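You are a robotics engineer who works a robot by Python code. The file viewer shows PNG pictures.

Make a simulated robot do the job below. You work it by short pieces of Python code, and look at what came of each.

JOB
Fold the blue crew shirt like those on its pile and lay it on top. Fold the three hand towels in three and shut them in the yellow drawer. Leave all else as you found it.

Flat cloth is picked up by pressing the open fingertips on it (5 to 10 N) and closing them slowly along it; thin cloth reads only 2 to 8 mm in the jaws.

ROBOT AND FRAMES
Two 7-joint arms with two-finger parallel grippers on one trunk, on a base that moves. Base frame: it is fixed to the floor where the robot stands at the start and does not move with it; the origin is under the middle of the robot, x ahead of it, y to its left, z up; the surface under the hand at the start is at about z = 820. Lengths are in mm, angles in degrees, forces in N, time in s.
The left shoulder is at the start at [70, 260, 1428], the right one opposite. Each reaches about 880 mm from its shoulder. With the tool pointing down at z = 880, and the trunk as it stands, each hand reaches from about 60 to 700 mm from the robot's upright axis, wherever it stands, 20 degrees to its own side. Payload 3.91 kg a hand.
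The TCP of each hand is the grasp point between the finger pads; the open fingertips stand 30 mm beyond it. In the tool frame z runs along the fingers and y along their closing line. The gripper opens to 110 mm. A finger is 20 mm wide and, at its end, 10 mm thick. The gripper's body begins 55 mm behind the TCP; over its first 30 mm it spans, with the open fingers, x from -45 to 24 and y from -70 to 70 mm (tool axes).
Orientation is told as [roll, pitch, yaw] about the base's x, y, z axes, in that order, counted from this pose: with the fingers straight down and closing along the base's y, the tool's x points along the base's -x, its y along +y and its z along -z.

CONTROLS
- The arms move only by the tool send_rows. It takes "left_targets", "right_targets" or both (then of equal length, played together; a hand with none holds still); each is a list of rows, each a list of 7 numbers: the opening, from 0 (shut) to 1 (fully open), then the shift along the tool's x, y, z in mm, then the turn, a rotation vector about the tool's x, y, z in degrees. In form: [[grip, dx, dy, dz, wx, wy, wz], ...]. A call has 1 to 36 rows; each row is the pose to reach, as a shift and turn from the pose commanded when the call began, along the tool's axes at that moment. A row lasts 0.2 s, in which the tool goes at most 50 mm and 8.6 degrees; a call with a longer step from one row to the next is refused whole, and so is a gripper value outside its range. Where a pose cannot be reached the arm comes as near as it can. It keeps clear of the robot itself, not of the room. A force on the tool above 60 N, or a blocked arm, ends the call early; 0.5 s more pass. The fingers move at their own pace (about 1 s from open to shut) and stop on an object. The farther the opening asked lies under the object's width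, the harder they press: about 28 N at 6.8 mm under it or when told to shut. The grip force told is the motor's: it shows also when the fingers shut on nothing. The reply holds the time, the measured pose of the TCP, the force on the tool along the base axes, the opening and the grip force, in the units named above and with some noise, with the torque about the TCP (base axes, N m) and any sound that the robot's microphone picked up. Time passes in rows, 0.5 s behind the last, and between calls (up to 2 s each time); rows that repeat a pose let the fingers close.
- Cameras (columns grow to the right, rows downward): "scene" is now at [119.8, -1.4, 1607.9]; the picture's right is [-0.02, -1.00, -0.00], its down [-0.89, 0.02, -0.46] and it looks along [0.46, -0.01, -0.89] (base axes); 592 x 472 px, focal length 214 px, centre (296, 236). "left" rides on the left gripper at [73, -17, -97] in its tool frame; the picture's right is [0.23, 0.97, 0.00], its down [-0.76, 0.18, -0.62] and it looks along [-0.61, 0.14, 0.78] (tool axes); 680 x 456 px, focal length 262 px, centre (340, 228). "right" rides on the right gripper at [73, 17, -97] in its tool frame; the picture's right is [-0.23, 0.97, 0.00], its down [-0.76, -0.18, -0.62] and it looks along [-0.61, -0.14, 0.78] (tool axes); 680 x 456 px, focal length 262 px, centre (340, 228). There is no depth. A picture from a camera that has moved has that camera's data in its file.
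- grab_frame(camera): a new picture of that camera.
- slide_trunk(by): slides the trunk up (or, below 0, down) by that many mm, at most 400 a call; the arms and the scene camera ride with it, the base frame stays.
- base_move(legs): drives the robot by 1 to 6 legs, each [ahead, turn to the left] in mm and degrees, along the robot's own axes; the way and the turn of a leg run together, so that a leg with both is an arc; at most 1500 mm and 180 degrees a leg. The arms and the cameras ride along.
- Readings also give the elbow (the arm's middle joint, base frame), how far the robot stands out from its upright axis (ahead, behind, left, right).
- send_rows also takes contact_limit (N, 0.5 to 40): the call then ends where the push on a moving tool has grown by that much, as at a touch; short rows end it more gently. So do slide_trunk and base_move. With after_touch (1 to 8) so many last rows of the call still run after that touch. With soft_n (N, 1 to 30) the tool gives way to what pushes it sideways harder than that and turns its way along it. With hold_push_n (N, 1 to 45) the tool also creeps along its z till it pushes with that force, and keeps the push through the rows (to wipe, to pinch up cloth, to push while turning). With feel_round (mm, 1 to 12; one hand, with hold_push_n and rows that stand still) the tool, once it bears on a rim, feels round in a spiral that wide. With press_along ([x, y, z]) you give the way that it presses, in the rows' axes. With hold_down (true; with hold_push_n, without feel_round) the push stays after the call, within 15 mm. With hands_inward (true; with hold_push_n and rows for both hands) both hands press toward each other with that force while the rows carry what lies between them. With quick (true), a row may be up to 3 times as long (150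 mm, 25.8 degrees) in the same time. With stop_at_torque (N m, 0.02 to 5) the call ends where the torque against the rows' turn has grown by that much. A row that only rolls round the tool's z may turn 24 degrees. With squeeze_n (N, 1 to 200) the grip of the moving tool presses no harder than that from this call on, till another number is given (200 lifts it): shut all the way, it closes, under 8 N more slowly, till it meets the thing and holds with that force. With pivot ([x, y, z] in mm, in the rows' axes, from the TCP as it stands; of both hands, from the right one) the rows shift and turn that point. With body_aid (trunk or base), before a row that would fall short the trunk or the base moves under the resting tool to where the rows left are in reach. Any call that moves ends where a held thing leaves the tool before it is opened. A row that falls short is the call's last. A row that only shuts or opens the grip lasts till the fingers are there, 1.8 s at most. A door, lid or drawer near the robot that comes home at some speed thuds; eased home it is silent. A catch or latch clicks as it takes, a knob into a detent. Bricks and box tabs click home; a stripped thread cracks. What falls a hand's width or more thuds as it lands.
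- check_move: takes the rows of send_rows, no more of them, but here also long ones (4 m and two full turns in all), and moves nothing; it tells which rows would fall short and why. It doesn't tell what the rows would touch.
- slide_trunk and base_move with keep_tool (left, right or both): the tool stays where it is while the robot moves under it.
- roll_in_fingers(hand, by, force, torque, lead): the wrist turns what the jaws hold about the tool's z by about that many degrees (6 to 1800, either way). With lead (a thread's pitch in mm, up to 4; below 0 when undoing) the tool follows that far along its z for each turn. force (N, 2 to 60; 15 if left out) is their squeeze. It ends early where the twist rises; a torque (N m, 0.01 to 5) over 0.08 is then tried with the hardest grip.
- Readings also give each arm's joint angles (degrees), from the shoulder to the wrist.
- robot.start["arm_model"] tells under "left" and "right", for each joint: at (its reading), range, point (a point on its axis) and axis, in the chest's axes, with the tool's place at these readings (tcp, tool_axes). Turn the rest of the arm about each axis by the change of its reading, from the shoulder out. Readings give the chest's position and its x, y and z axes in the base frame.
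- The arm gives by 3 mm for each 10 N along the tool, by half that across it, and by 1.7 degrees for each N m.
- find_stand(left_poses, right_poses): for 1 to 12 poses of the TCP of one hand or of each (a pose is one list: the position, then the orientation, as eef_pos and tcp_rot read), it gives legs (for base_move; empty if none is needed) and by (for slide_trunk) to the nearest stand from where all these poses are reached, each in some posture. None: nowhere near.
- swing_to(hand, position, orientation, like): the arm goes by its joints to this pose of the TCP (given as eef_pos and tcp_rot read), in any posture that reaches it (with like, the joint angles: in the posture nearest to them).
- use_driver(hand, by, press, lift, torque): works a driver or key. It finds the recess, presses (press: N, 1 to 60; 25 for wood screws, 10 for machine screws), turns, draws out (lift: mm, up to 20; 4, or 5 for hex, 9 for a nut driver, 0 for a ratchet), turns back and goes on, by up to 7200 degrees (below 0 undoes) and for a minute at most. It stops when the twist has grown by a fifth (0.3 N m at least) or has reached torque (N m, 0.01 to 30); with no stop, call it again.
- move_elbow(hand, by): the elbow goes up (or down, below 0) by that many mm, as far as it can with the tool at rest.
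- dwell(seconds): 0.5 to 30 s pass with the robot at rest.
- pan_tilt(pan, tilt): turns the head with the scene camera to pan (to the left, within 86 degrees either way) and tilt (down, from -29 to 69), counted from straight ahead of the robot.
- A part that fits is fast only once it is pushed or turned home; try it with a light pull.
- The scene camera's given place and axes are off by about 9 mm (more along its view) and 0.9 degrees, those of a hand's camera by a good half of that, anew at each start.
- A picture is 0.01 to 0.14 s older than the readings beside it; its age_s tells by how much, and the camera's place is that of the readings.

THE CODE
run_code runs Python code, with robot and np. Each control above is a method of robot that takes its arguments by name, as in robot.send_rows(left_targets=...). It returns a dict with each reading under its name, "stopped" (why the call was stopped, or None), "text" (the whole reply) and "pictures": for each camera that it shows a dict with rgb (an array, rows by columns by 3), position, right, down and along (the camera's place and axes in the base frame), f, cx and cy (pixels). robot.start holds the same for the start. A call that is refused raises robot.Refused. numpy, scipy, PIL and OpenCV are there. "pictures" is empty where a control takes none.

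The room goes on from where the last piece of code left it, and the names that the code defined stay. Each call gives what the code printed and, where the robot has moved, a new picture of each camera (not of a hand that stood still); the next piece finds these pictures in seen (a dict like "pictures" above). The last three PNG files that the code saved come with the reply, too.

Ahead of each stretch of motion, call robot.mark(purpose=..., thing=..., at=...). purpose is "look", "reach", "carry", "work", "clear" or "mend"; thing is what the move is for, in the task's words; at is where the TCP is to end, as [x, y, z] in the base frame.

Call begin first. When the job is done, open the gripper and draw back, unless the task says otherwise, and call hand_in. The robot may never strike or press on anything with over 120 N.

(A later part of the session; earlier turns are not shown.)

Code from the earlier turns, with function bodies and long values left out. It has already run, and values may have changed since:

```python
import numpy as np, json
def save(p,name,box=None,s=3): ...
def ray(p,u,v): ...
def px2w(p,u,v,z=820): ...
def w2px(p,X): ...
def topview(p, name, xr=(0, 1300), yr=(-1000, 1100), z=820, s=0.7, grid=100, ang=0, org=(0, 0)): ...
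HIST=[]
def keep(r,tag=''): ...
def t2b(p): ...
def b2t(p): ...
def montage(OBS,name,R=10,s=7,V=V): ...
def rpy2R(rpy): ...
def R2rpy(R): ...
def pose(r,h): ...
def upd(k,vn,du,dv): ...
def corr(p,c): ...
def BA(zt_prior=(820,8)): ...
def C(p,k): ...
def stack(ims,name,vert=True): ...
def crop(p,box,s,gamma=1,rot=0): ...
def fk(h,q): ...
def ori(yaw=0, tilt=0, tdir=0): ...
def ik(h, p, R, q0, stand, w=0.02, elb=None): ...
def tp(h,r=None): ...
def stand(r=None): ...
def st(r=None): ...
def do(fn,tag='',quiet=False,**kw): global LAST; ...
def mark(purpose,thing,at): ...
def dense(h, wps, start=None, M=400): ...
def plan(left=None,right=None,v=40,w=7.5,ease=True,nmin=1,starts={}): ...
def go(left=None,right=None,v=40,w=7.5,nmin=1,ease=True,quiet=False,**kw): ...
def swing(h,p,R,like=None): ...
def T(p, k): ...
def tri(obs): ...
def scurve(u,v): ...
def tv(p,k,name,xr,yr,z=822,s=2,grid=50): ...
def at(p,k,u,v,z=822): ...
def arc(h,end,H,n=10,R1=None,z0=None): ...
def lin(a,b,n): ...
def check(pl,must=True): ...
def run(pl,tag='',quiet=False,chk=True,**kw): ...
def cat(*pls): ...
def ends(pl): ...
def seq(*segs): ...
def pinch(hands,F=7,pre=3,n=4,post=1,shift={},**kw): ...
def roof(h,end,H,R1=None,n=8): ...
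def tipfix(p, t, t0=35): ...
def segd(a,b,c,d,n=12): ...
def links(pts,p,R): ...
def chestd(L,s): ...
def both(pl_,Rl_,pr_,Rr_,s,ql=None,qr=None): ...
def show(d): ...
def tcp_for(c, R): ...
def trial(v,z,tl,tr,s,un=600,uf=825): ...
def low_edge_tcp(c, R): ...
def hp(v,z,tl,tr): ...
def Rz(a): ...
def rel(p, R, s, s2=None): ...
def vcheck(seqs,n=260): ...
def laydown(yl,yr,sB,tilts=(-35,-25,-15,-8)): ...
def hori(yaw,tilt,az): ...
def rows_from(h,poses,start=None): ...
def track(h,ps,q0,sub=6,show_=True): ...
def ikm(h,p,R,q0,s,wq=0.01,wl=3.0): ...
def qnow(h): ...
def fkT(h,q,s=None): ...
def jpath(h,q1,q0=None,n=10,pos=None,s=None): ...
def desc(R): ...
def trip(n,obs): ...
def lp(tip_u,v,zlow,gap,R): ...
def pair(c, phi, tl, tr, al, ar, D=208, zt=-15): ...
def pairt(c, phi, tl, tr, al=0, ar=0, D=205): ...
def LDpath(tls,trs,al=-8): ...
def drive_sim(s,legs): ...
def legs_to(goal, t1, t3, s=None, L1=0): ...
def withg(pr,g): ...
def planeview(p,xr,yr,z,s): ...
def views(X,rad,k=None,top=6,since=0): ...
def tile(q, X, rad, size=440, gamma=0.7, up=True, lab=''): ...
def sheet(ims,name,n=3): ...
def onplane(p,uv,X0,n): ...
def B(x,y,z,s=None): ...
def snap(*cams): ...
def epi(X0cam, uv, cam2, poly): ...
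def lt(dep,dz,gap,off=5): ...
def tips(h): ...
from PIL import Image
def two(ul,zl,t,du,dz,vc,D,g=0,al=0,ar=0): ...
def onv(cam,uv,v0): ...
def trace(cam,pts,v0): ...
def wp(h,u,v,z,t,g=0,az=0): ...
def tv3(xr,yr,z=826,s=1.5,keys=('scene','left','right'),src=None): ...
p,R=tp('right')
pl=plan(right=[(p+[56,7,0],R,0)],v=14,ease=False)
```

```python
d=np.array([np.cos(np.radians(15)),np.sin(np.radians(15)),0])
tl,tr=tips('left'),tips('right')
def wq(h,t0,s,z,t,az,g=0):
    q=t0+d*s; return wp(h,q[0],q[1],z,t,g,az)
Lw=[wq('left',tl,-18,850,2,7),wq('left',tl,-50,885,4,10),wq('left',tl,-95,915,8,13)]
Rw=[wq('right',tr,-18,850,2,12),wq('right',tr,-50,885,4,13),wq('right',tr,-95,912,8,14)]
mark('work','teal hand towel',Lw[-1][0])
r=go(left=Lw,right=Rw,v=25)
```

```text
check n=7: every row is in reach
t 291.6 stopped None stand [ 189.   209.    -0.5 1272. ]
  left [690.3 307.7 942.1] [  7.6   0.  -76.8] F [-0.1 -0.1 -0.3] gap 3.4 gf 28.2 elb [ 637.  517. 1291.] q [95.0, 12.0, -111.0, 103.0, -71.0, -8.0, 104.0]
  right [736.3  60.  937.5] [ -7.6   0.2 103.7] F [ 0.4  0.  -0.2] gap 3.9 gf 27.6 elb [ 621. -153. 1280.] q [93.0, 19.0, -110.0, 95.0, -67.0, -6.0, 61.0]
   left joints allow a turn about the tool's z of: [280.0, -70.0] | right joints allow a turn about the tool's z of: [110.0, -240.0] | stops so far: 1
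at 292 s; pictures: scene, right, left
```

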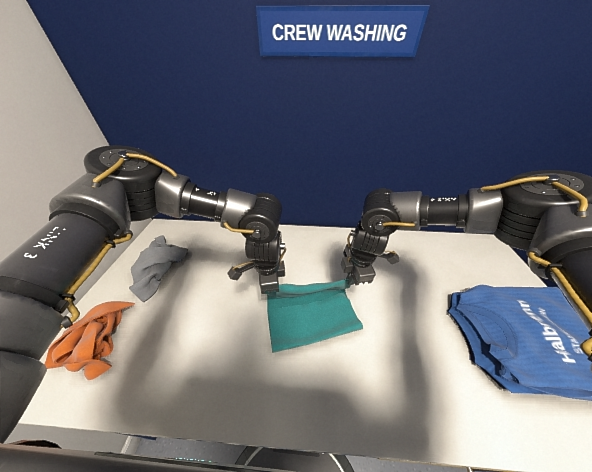

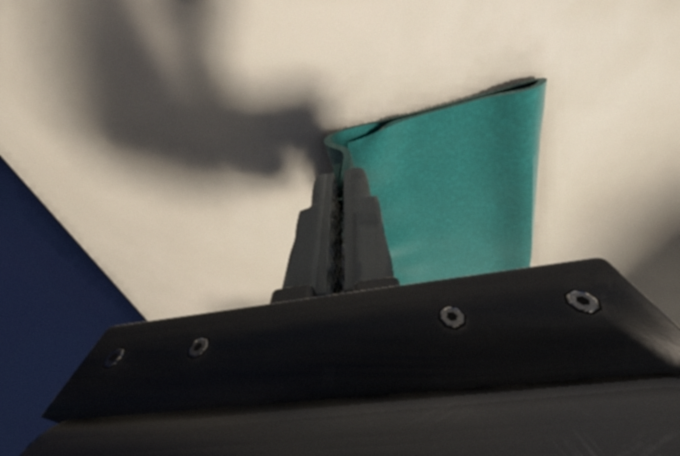

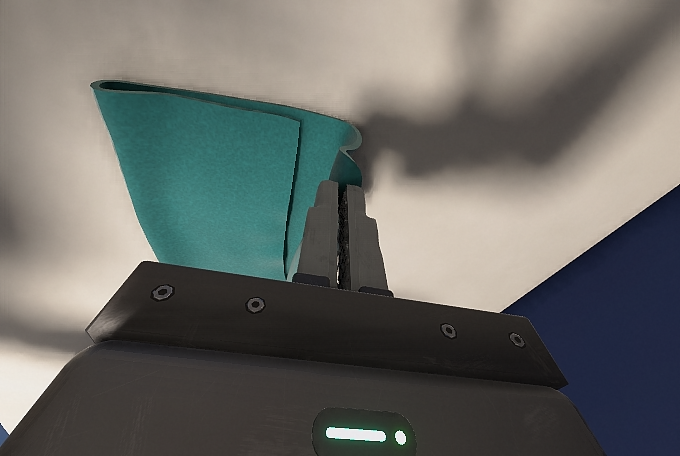

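```python
tv3((480,860),(-30,380),z=827)
stack([crop(seen['right'],(300,60,570,220),5),crop(seen['left'],(80,60,380,220),4.5)],'b.png',True)
```

```text
at 292 s; pictures: t.png, b.png
```

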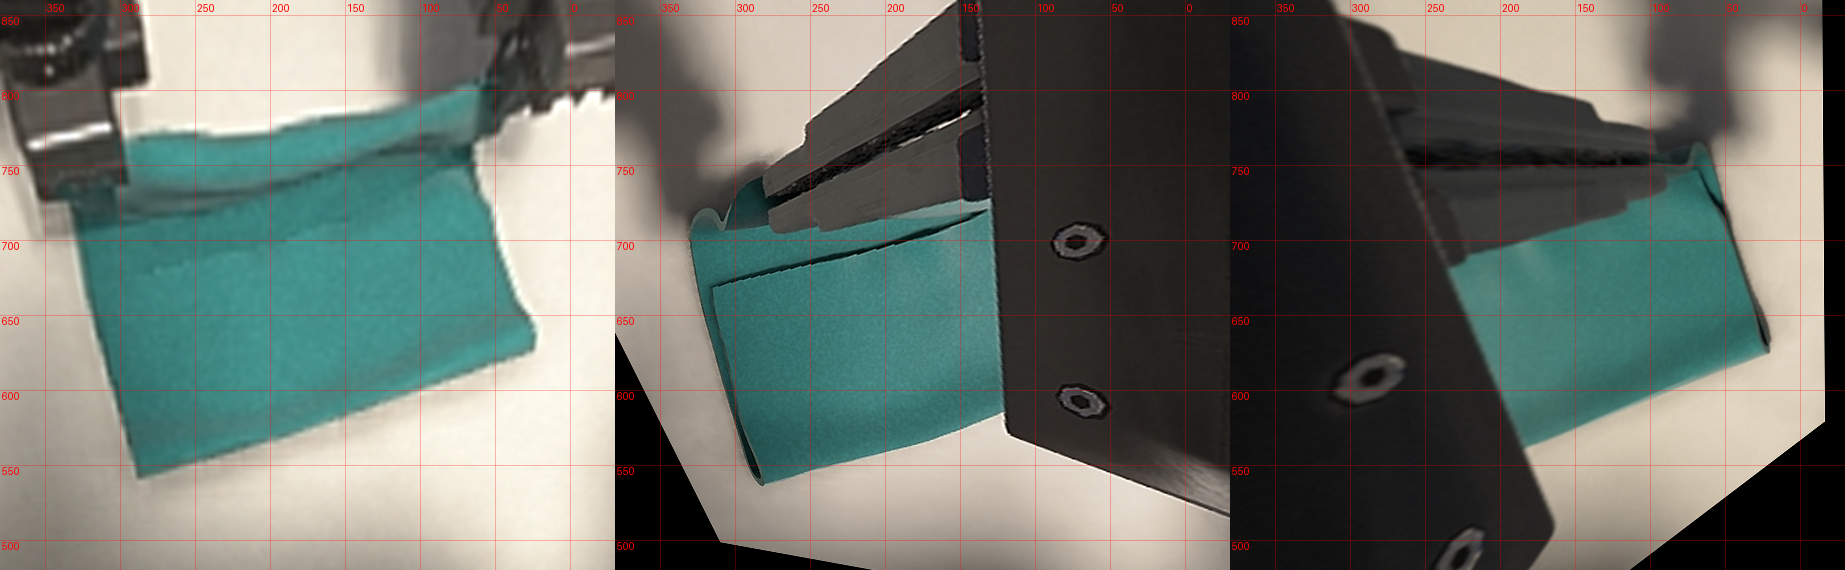

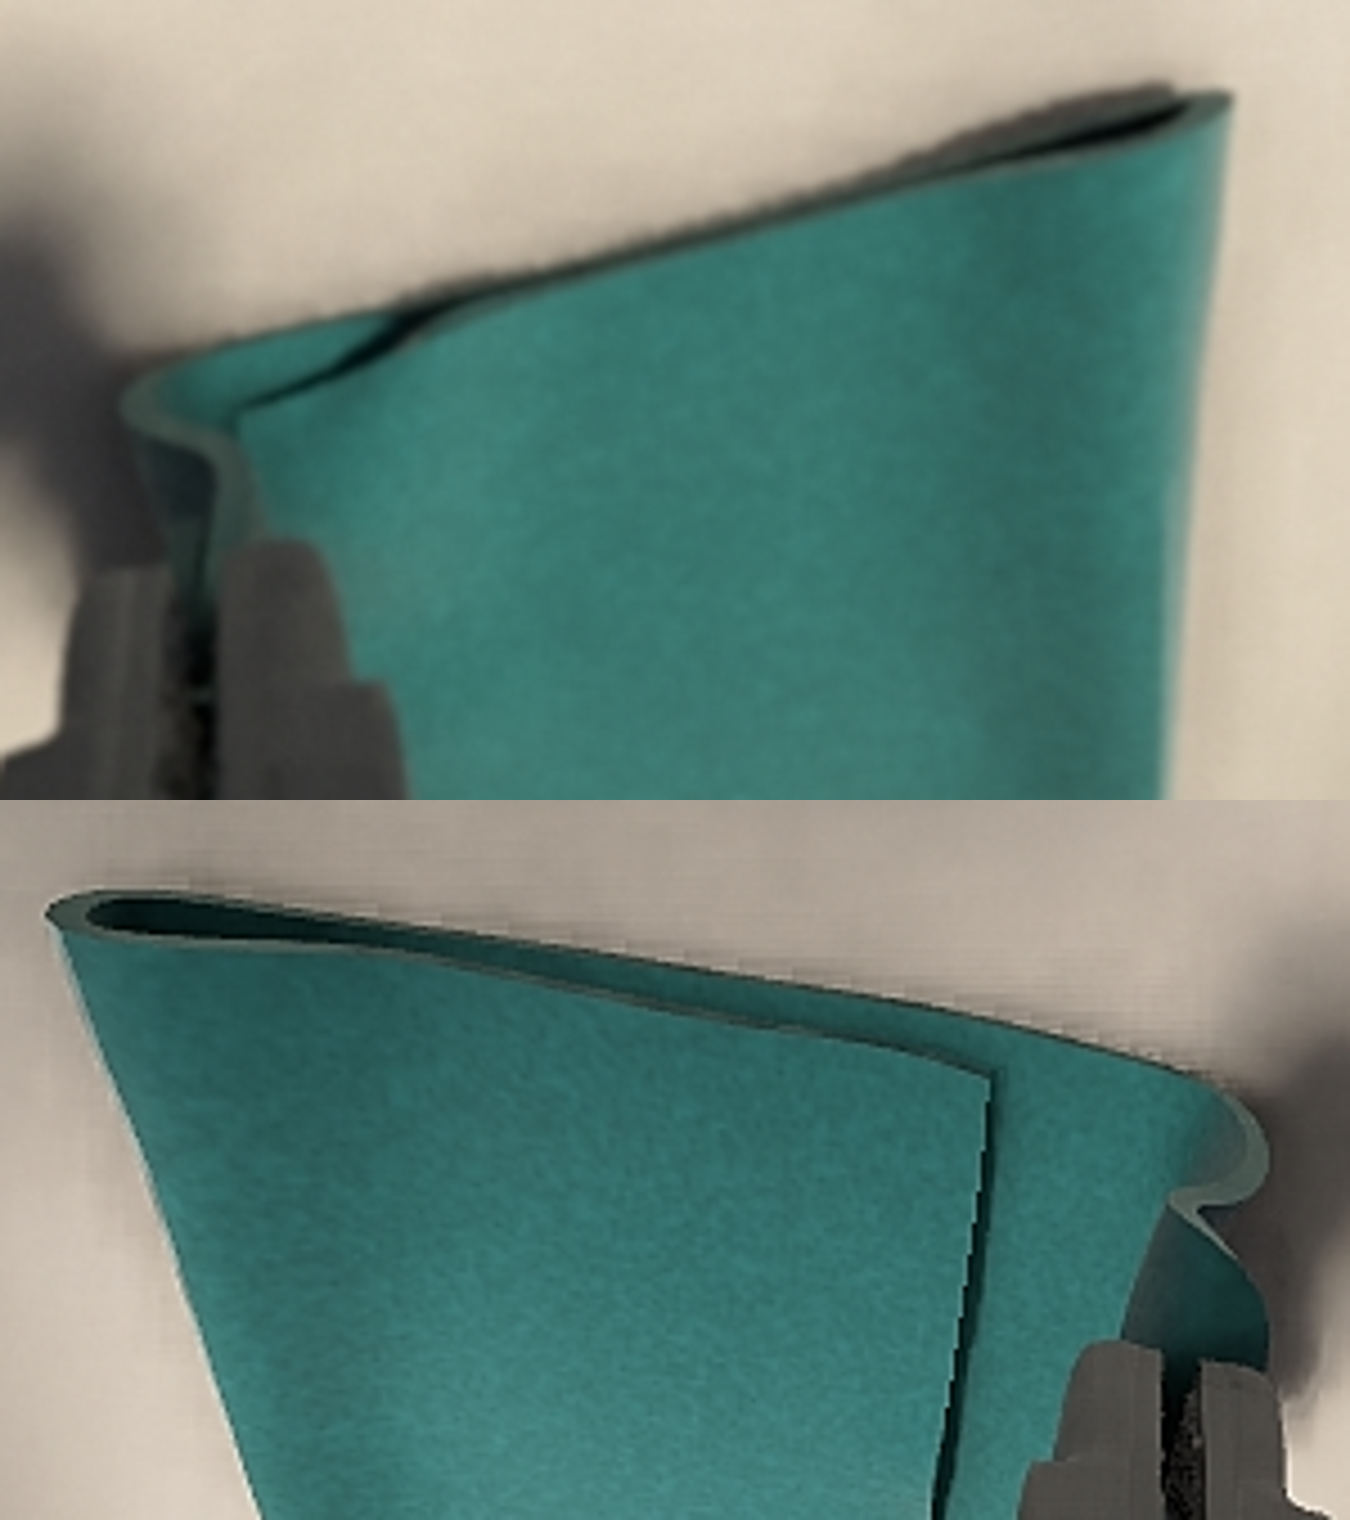

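```python
Lw=[wp('left',655,299,890,18,0,15),wp('left',622,291,866,27,0,16),wp('left',592,284,845,33,0,16)]
Rw=[wp('right',722,59,886,18,0,16),wp('right',706,57,864,27,0,17),wp('right',691,56,845,33,0,18)]
mark('work','teal hand towel',Lw[-1][0])
r=go(left=Lw,right=Rw,v=25,w=6)
tv3((480,860),(-30,380),z=830)
```

```text
check n=7: every row is in reach
t 294.1 stopped None stand [ 189.1  209.    -0.5 1268.5]
  left [575.7 279.9 869. ] [ 33.4   0.5 -74.2] F [ 1.2 -1.7 -0.2] gap 3.4 gf 27.6 elb [ 602.  303. 1243.] q [89.0, -22.0, -137.0, 120.0, -83.0, -34.0, 167.0]
  right [675.2  50.9 870. ] [-33.1  -0.2 108.4] F [ 0.7 -0.2 -0.4] gap 4.0 gf 28.1 elb [ 587. -223. 1198.] q [80.0, 30.0, -116.0, 118.0, -45.0, -51.0, 53.0]
   left joints allow a turn about the tool's z of: [340.0, 0.0] | right joints allow a turn about the tool's z of: [130.0, -230.0] | stops so far: 1
at 294 s; pictures: scene, right, left, t.png
```

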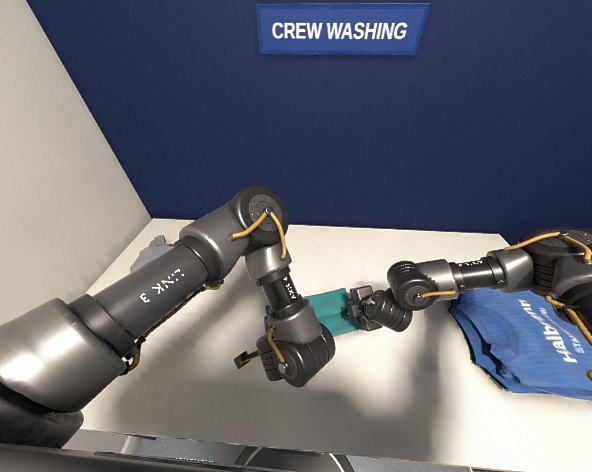

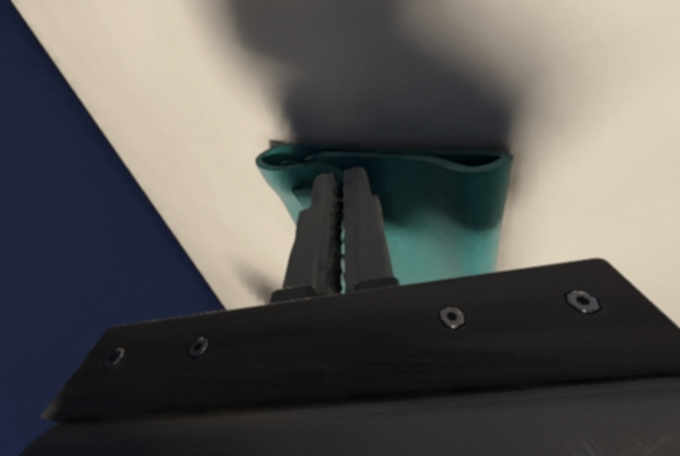

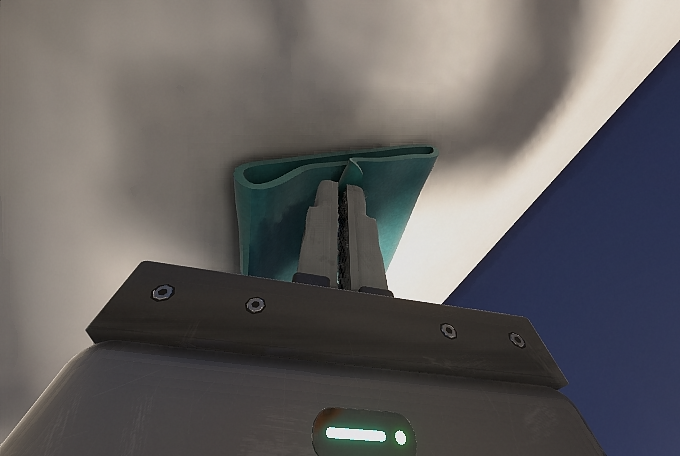

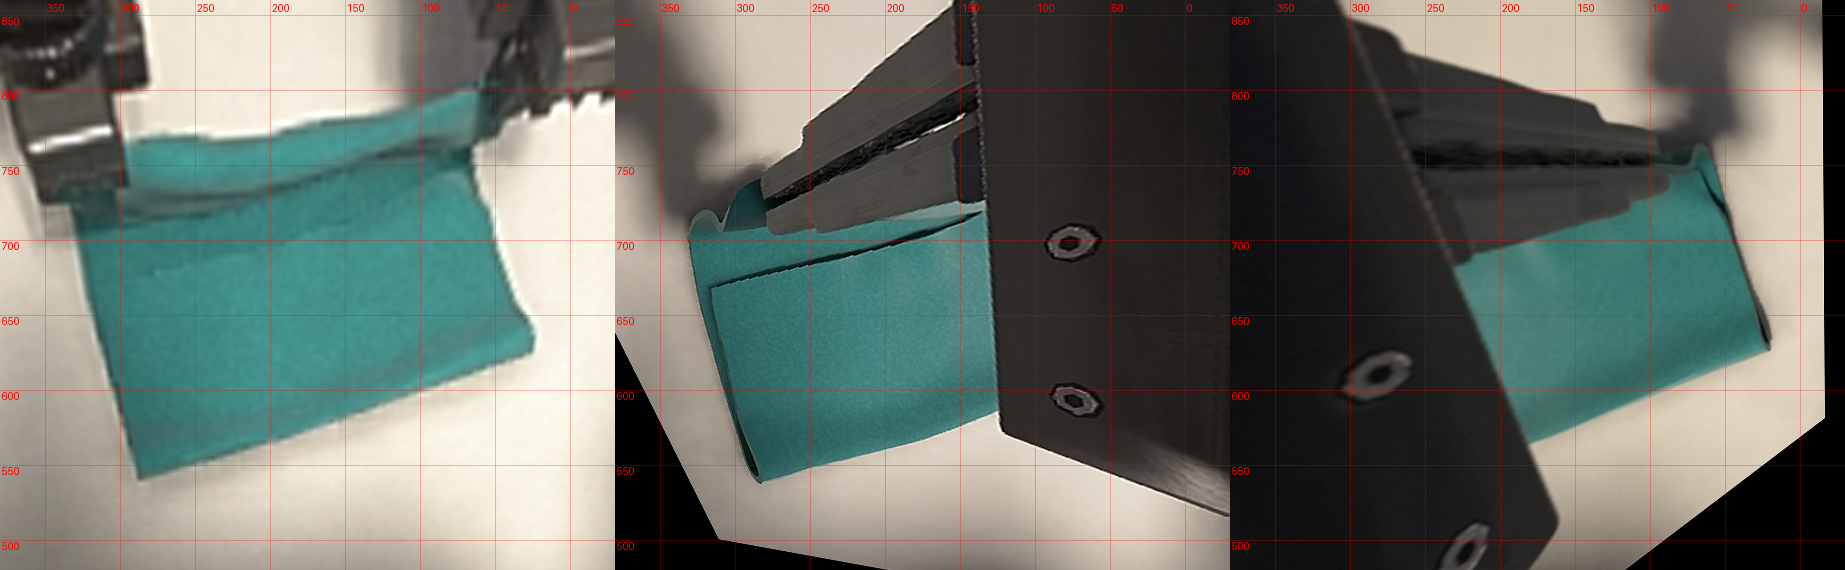

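```python
L,R_=T(seen['left'],'L'),T(seen['right'],'R')
def onplane(cam,uv,p0,n):
    d=cam['along']+cam['right']*(uv[0]-cam['cx'])/cam['f']+cam['down']*(uv[1]-cam['cy'])/cam['f']
    n=np.array(n,float); t=(np.array(p0,float)-cam['position'])@n/(d@n); return cam['position']+t*d
for nm,cam,uv in (('L near',L,(234,172)),('L far',L,(438,153)),('R near',R_,(513,158)),('R far',R_,(256,160))):
    print(nm,px2w(cam,*uv,828).round(0),px2w(cam,*uv,833).round(0))
stack([crop(seen['right'],(240,120,530,240),5),crop(seen['left'],(210,120,460,240),5.8)],'b.png',True)
```

```text
L near [536. 283. 828.] [534. 286. 833.]
L far [686. 329. 828.] [677. 330. 833.]
R near [627.  21. 828.] [628.  19. 833.]
R far [775.  80. 828.] [769.  75. 833.]
at 294 s; pictures: b.png
```

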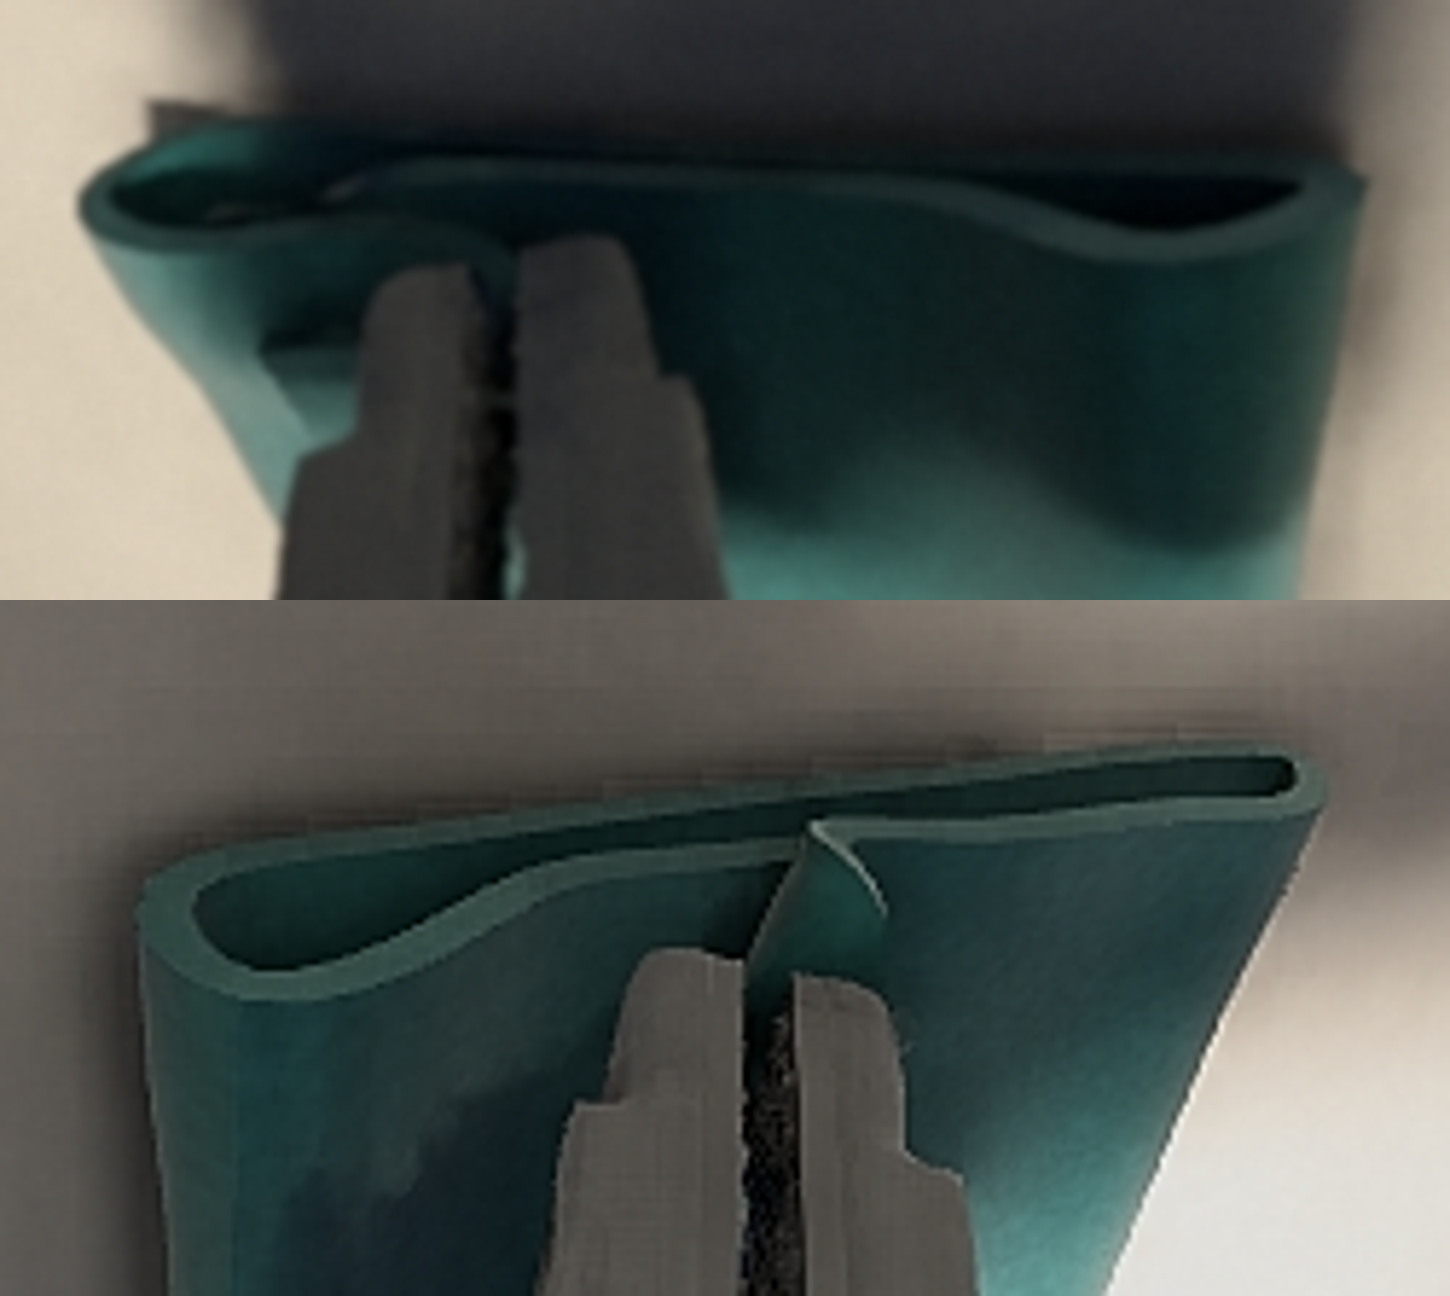

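```python
mark('clear','teal hand towel',[530,266,935])
p1=dict(left=[wp('left',588,283,857,30,0.32,16)],right=[wp('right',686,54,857,30,0.32,18)],v=4,ease=False)
p2=dict(left=[wp('left',560,275,875,20,0.5,16),wp('left',545,270,910,8,0.55,16)],right=[wp('right',650,42,875,20,0.5,18),wp('right',635,37,910,8,0.55,18)],v=20,w=6)
r=run(seq(p1,p2))
```

```text
check n=10: every row is in reach
t 296.6 stopped None stand [ 188.7  208.7   -0.5 1268.1]
  left [541.  269.  940.8] [  7.9  -0.1 -74.1] F [ 0.6 -0.6 -0.3] gap 59.6 gf 0.1 elb [ 634.  419. 1318.] q [100.0, -3.0, -117.0, 129.0, -68.0, -14.0, 145.0]
  right [631.   36.  940.2] [ -8.1  -0.1 107.7] F [ 0.1 -0.2 -0.2] gap 60.0 gf 0.1 elb [ 608. -191. 1292.] q [96.0, 25.0, -114.0, 122.0, -67.0, -14.0, 76.0]
   left joints allow a turn about the tool's z of: [310.0, -20.0] | right joints allow a turn about the tool's z of: [90.0, -250.0] | stops so far: 1
at 297 s; pictures: scene, right, left
```

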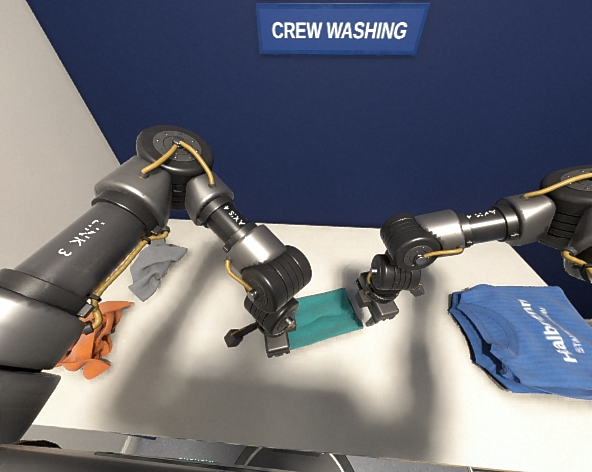

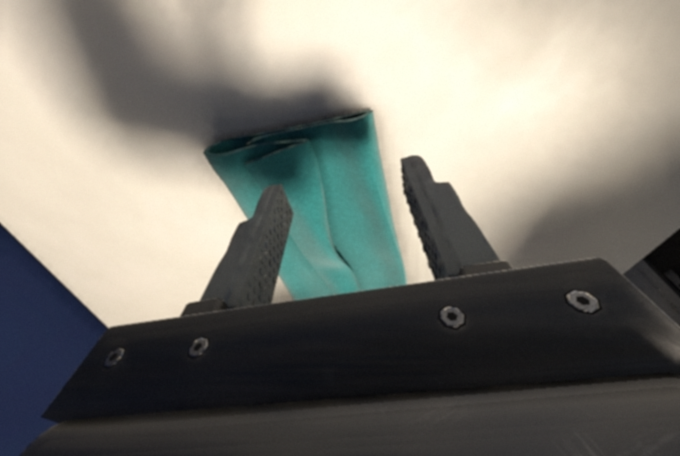

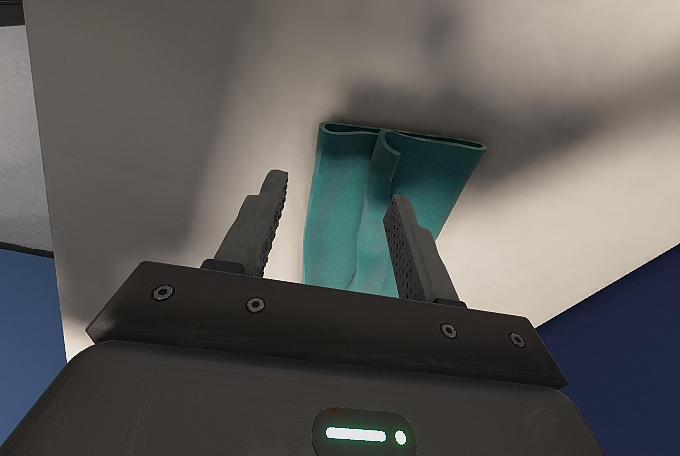

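```python
tv3((480,830),(-30,380),z=834)
stack([crop(seen['right'],(190,95,430,305),4),crop(seen['left'],(270,105,510,315),4)],'b.png',False)
```

```text
at 297 s; pictures: t.png, b.png
```

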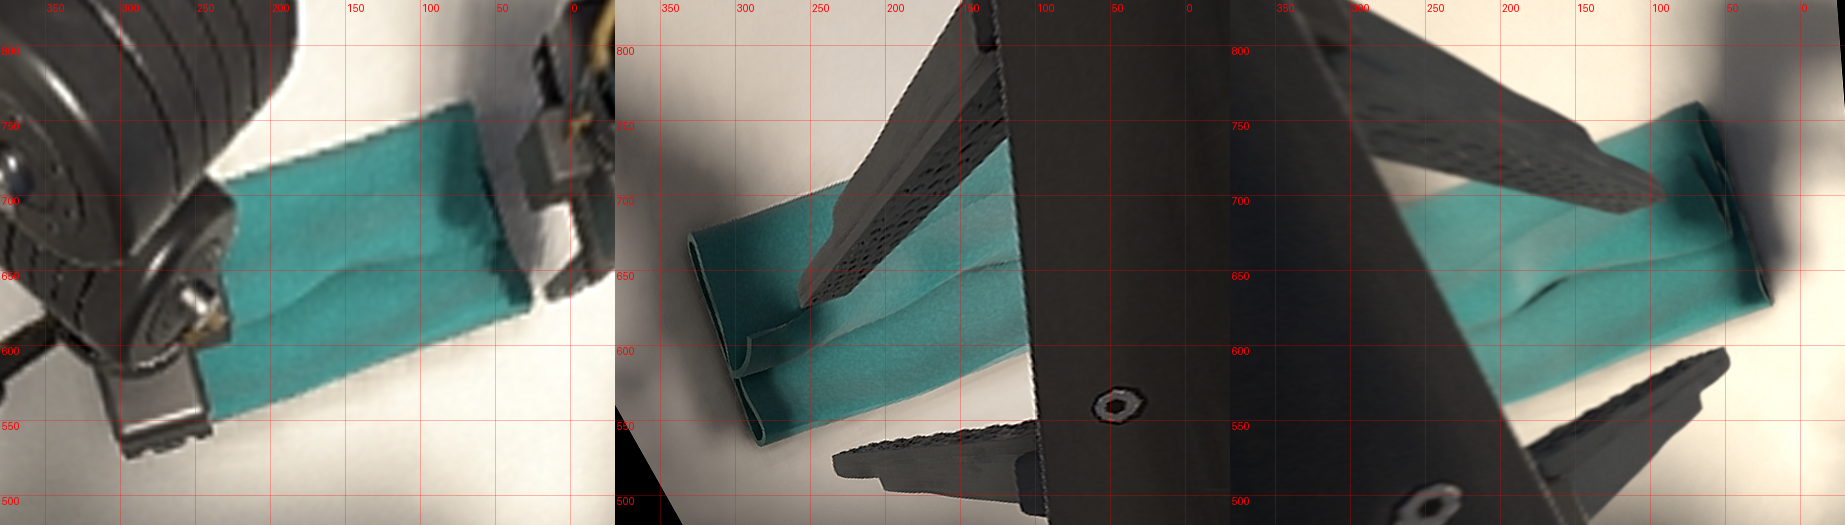

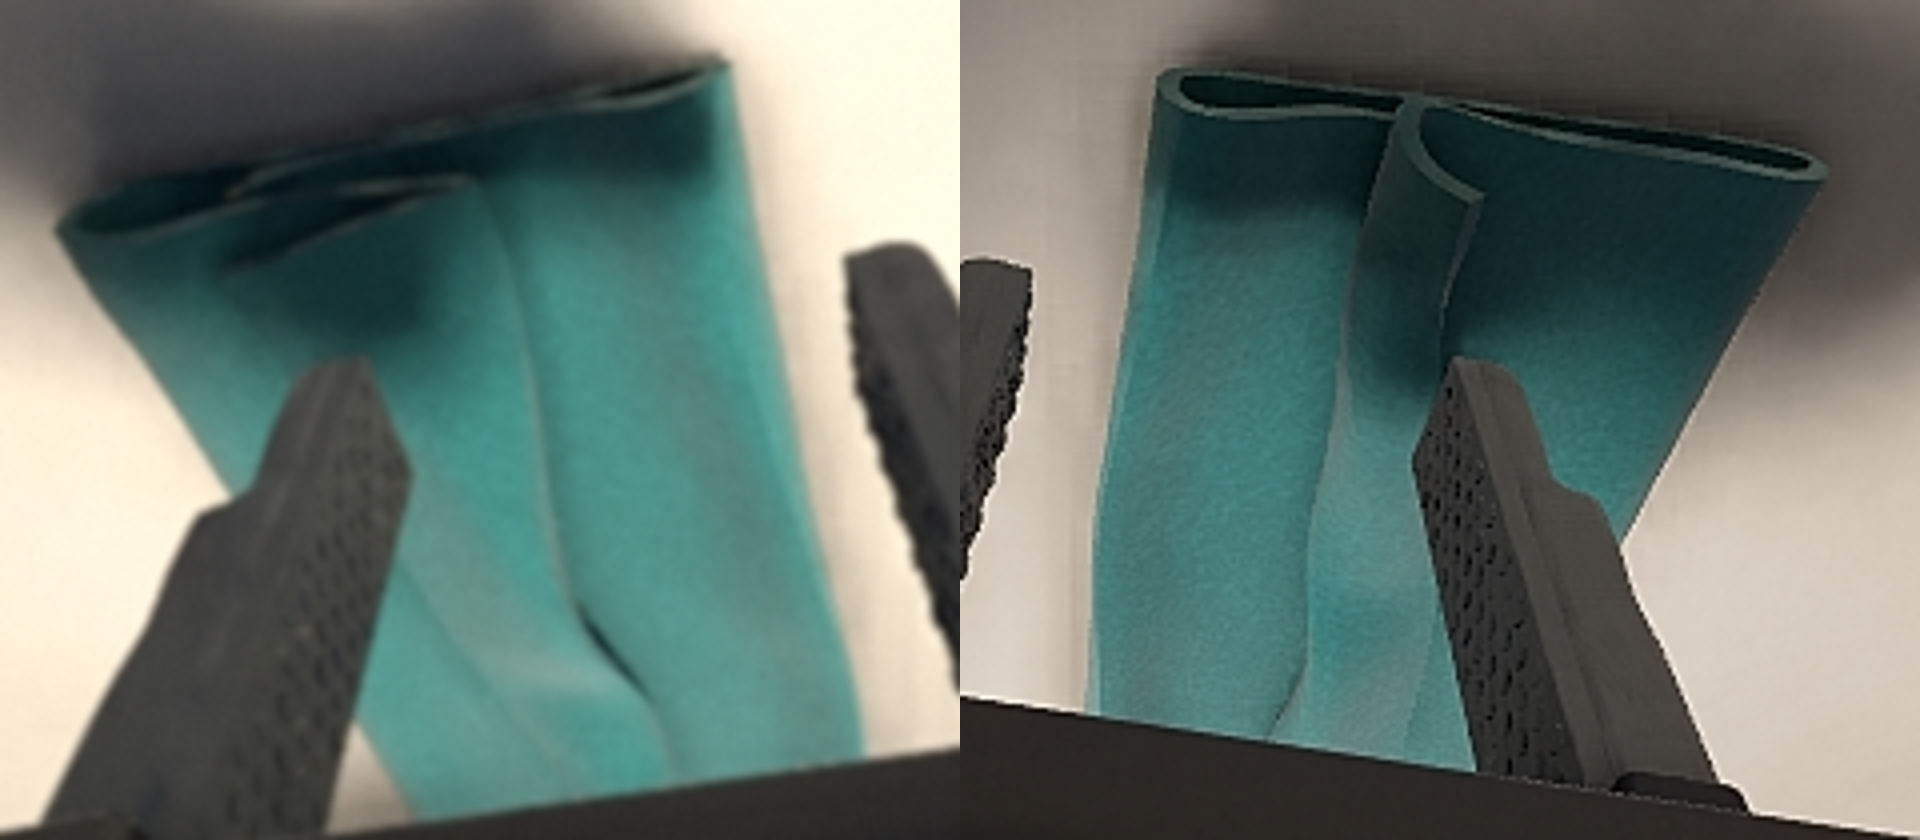

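```python
L,R_=T(seen['left'],'L'),T(seen['right'],'R')
dl=np.array([.949,.316,0]); nl=np.array([-.316,.949,0]); ol=np.array([536,283,0.])
for nm,uv in (('near',(1157,95)),('loop top',(1210,115)),('curl base',(1420,100)),('curl apex',(1397,135)),('curl edge',(1482,200)),('flap',(1600,140)),('far',(1828,172))):
    uv=((uv[0]-960)/4+270,uv[1]/4+105)
    for off in (0,-4):
        X=onplane(L,uv,ol+nl*off,nl); print('L',nm,off,X.round(0),round((X-ol)@dl),end=' | ')
    print()
dr=np.array([.938,.347,0]); nr=np.array([-.347,.938,0]); orr=np.array([627,21,0.])
for nm,uv in (('near',(732,65)),('curl apex',(475,182)),('curl edge',(220,268)),('flap',(250,205)),('far',(57,232))):
    uv=(uv[0]/4+190,uv[1]/4+95)
    for off in (0,5,10):
        X=onplane(R_,uv,orr+nr*off,nr); print('R',nm,off,X.round(0),round((X-orr)@dr),end=' | ')
    print()
stack([crop(seen['right'],(195,100,385,200),8,0.6)],'b.png',False)
```

```text
L near 0 [533. 282. 841.] -3 | L near -4 [535. 279. 830.] -2 | 
L loop top 0 [541. 285. 848.] 6 | L loop top -4 [545. 282. 837.] 8 | 
L curl base 0 [588. 300. 822.] 54 | L curl base -4 [594. 298. 809.] 59 | 
L curl apex 0 [577. 297. 845.] 43 | L curl apex -4 [582. 294. 833.] 47 | 
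L curl edge 0 [585. 299. 871.] 52 | L curl edge -4 [591. 297. 861.] 57 | 
L flap 0 [624. 312. 830.] 93 | L flap -4 [632. 311. 818.] 100 | 
L far 0 [680. 331. 829.] 151 | L far -4 [691. 330. 817.] 162 | 
R near 0 [626.  20. 830.] -2 | R near 5 [625.  26. 812.] 0 | R near 10 [625.  31. 794.] 2 | 
R curl apex 0 [665.  35. 860.] 41 | R curl apex 5 [669.  42. 844.] 46 | R curl apex 10 [672.  48. 829.] 52 | 
R curl edge 0 [706.  50. 873.] 85 | R curl edge 5 [714.  58. 859.] 94 | R curl edge 10 [721.  66. 845.] 104 | 
R flap 0 [714.  53. 843.] 92 | R flap 5 [722.  61. 826.] 103 | R flap 10 [730.  70. 809.] 113 | 
R far 0 [766.  72. 829.] 148 | R far 5 [779.  82. 810.] 163 | R far 10 [791.  92. 792.] 179 |
at 297 s; pictures: b.png
```

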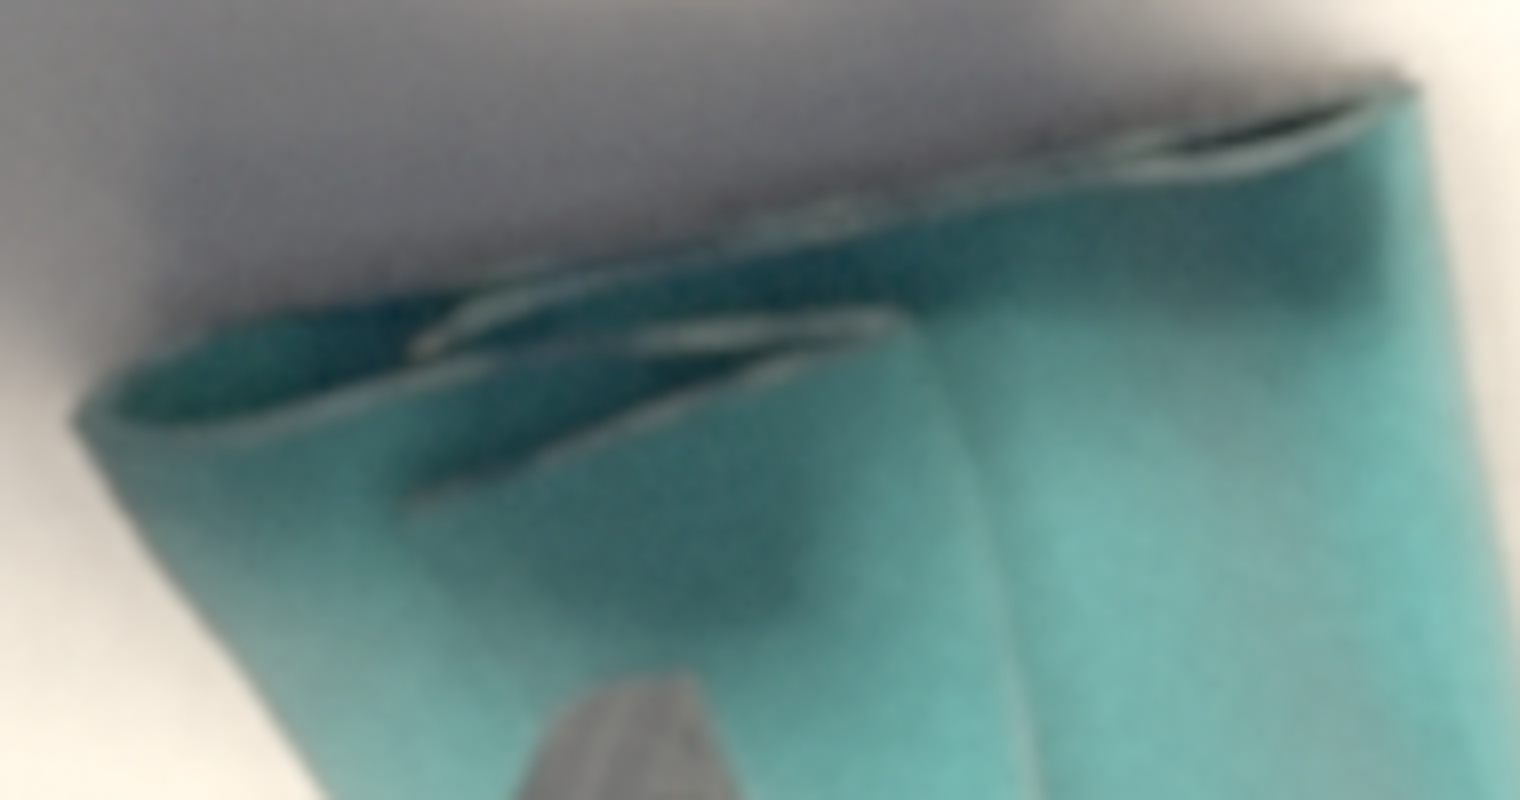

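```python
def sl(s,z,t,g=0,off=28): q=ol+dl*s-nl*off; return wp('left',q[0],q[1],z,t,g,17)
def sr(s,z,t,g=0,off=30): q=orr+dr*s+nr*off; return wp('right',q[0],q[1],z,t,g,19)
p1=dict(left=[sl(60,895,-8,0.15),sl(92,868,-18),sl(88,843,-20)],right=[sr(85,895,-8,0.15),sr(128,868,-18),sr(124,842,-20)],v=25,w=6)
p2=dict(left=[sl(72,843,-20),sl(55,847,-18),sl(32,854,-14),sl(0,856,-8),sl(-25,862,-4)],right=[sr(100,841,-20),sr(75,850,-18),sr(45,858,-14),sr(0,857,-8),sr(-25,862,-4)],v=16)
mark('mend','teal hand towel',sl(-25,862,-4)[0])
r=run(seq(p1,p2))
```

```text
check n=20: every row is in reach
t 301.1 stopped None stand [ 189.2  209.4   -0.5 1270.3]
  left [523.5 249.2 891.2] [ -4.   -0.3 -72.8] F [-0.1  0.6 -0.3] gap 0.0 gf 21.6 elb [ 639.  443. 1257.] q [90.0, 1.0, -118.0, 120.0, -62.0, -10.0, 133.0]
  right [594.9  41.4 891.7] [  4.3   0.  109.3] F [-0.1  0.2 -0.1] gap 0.0 gf 6.0 elb [ 619. -162. 1260.] q [91.0, 20.0, -118.0, 116.0, -66.0, -7.0, 73.0]
   left joints allow a turn about the tool's z of: [310.0, -40.0] | right joints allow a turn about the tool's z of: [100.0, -250.0] | stops so far: 1
at 301 s; pictures: scene, right, left
```

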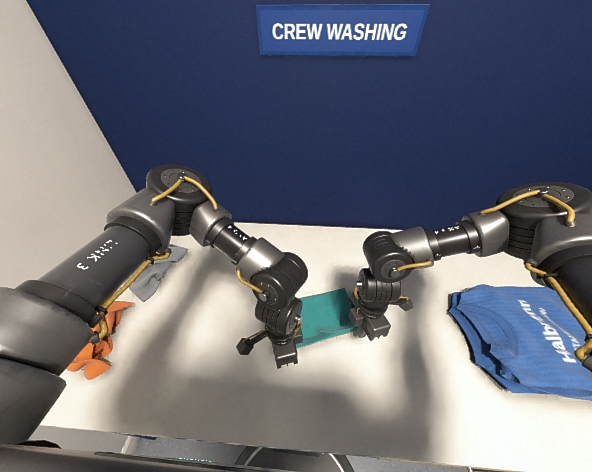

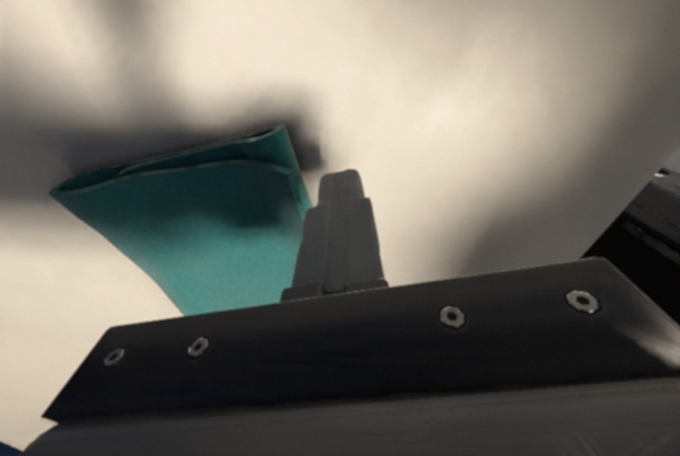

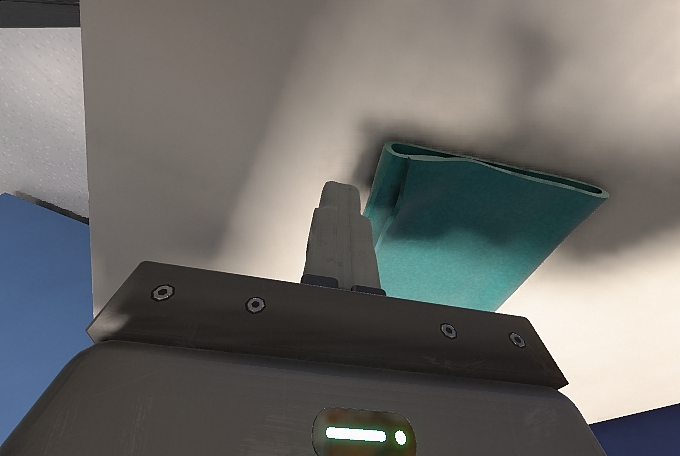

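```python
tv3((480,830),(-30,380),z=834)
stack([crop(seen['right'],(40,110,330,320),3.3,0.7),crop(seen['left'],(340,110,630,320),3.3,0.7)],'b.png',False)
for n in ('S0','S1','S3','SL','SR'):
    q=globals()[n]; print(n,q['position'].round(0) if hasattr(q['position'],'round') else q['position'],np.round(q['along'],2))
print(len(HIST))
stack([Image.fromarray(globals()[n]['rgb']) for n in ('S0','S1','S3')],'c.png',False)
```

```text
S0 [ 120.   -1. 1608.] [ 0.46 -0.01 -0.89]
S1 [-205.   12. 1618.] [ 0.54 -0.18 -0.82]
S3 [ 294.  175. 1515.] [ 0.45 -0.15 -0.88]
SL [  74.   87. 1633.] [ 0.18  0.68 -0.71]
SR [  74.  -87. 1633.] [ 0.18 -0.68 -0.71]
83
at 301 s; pictures: t.png, b.png, c.png
```

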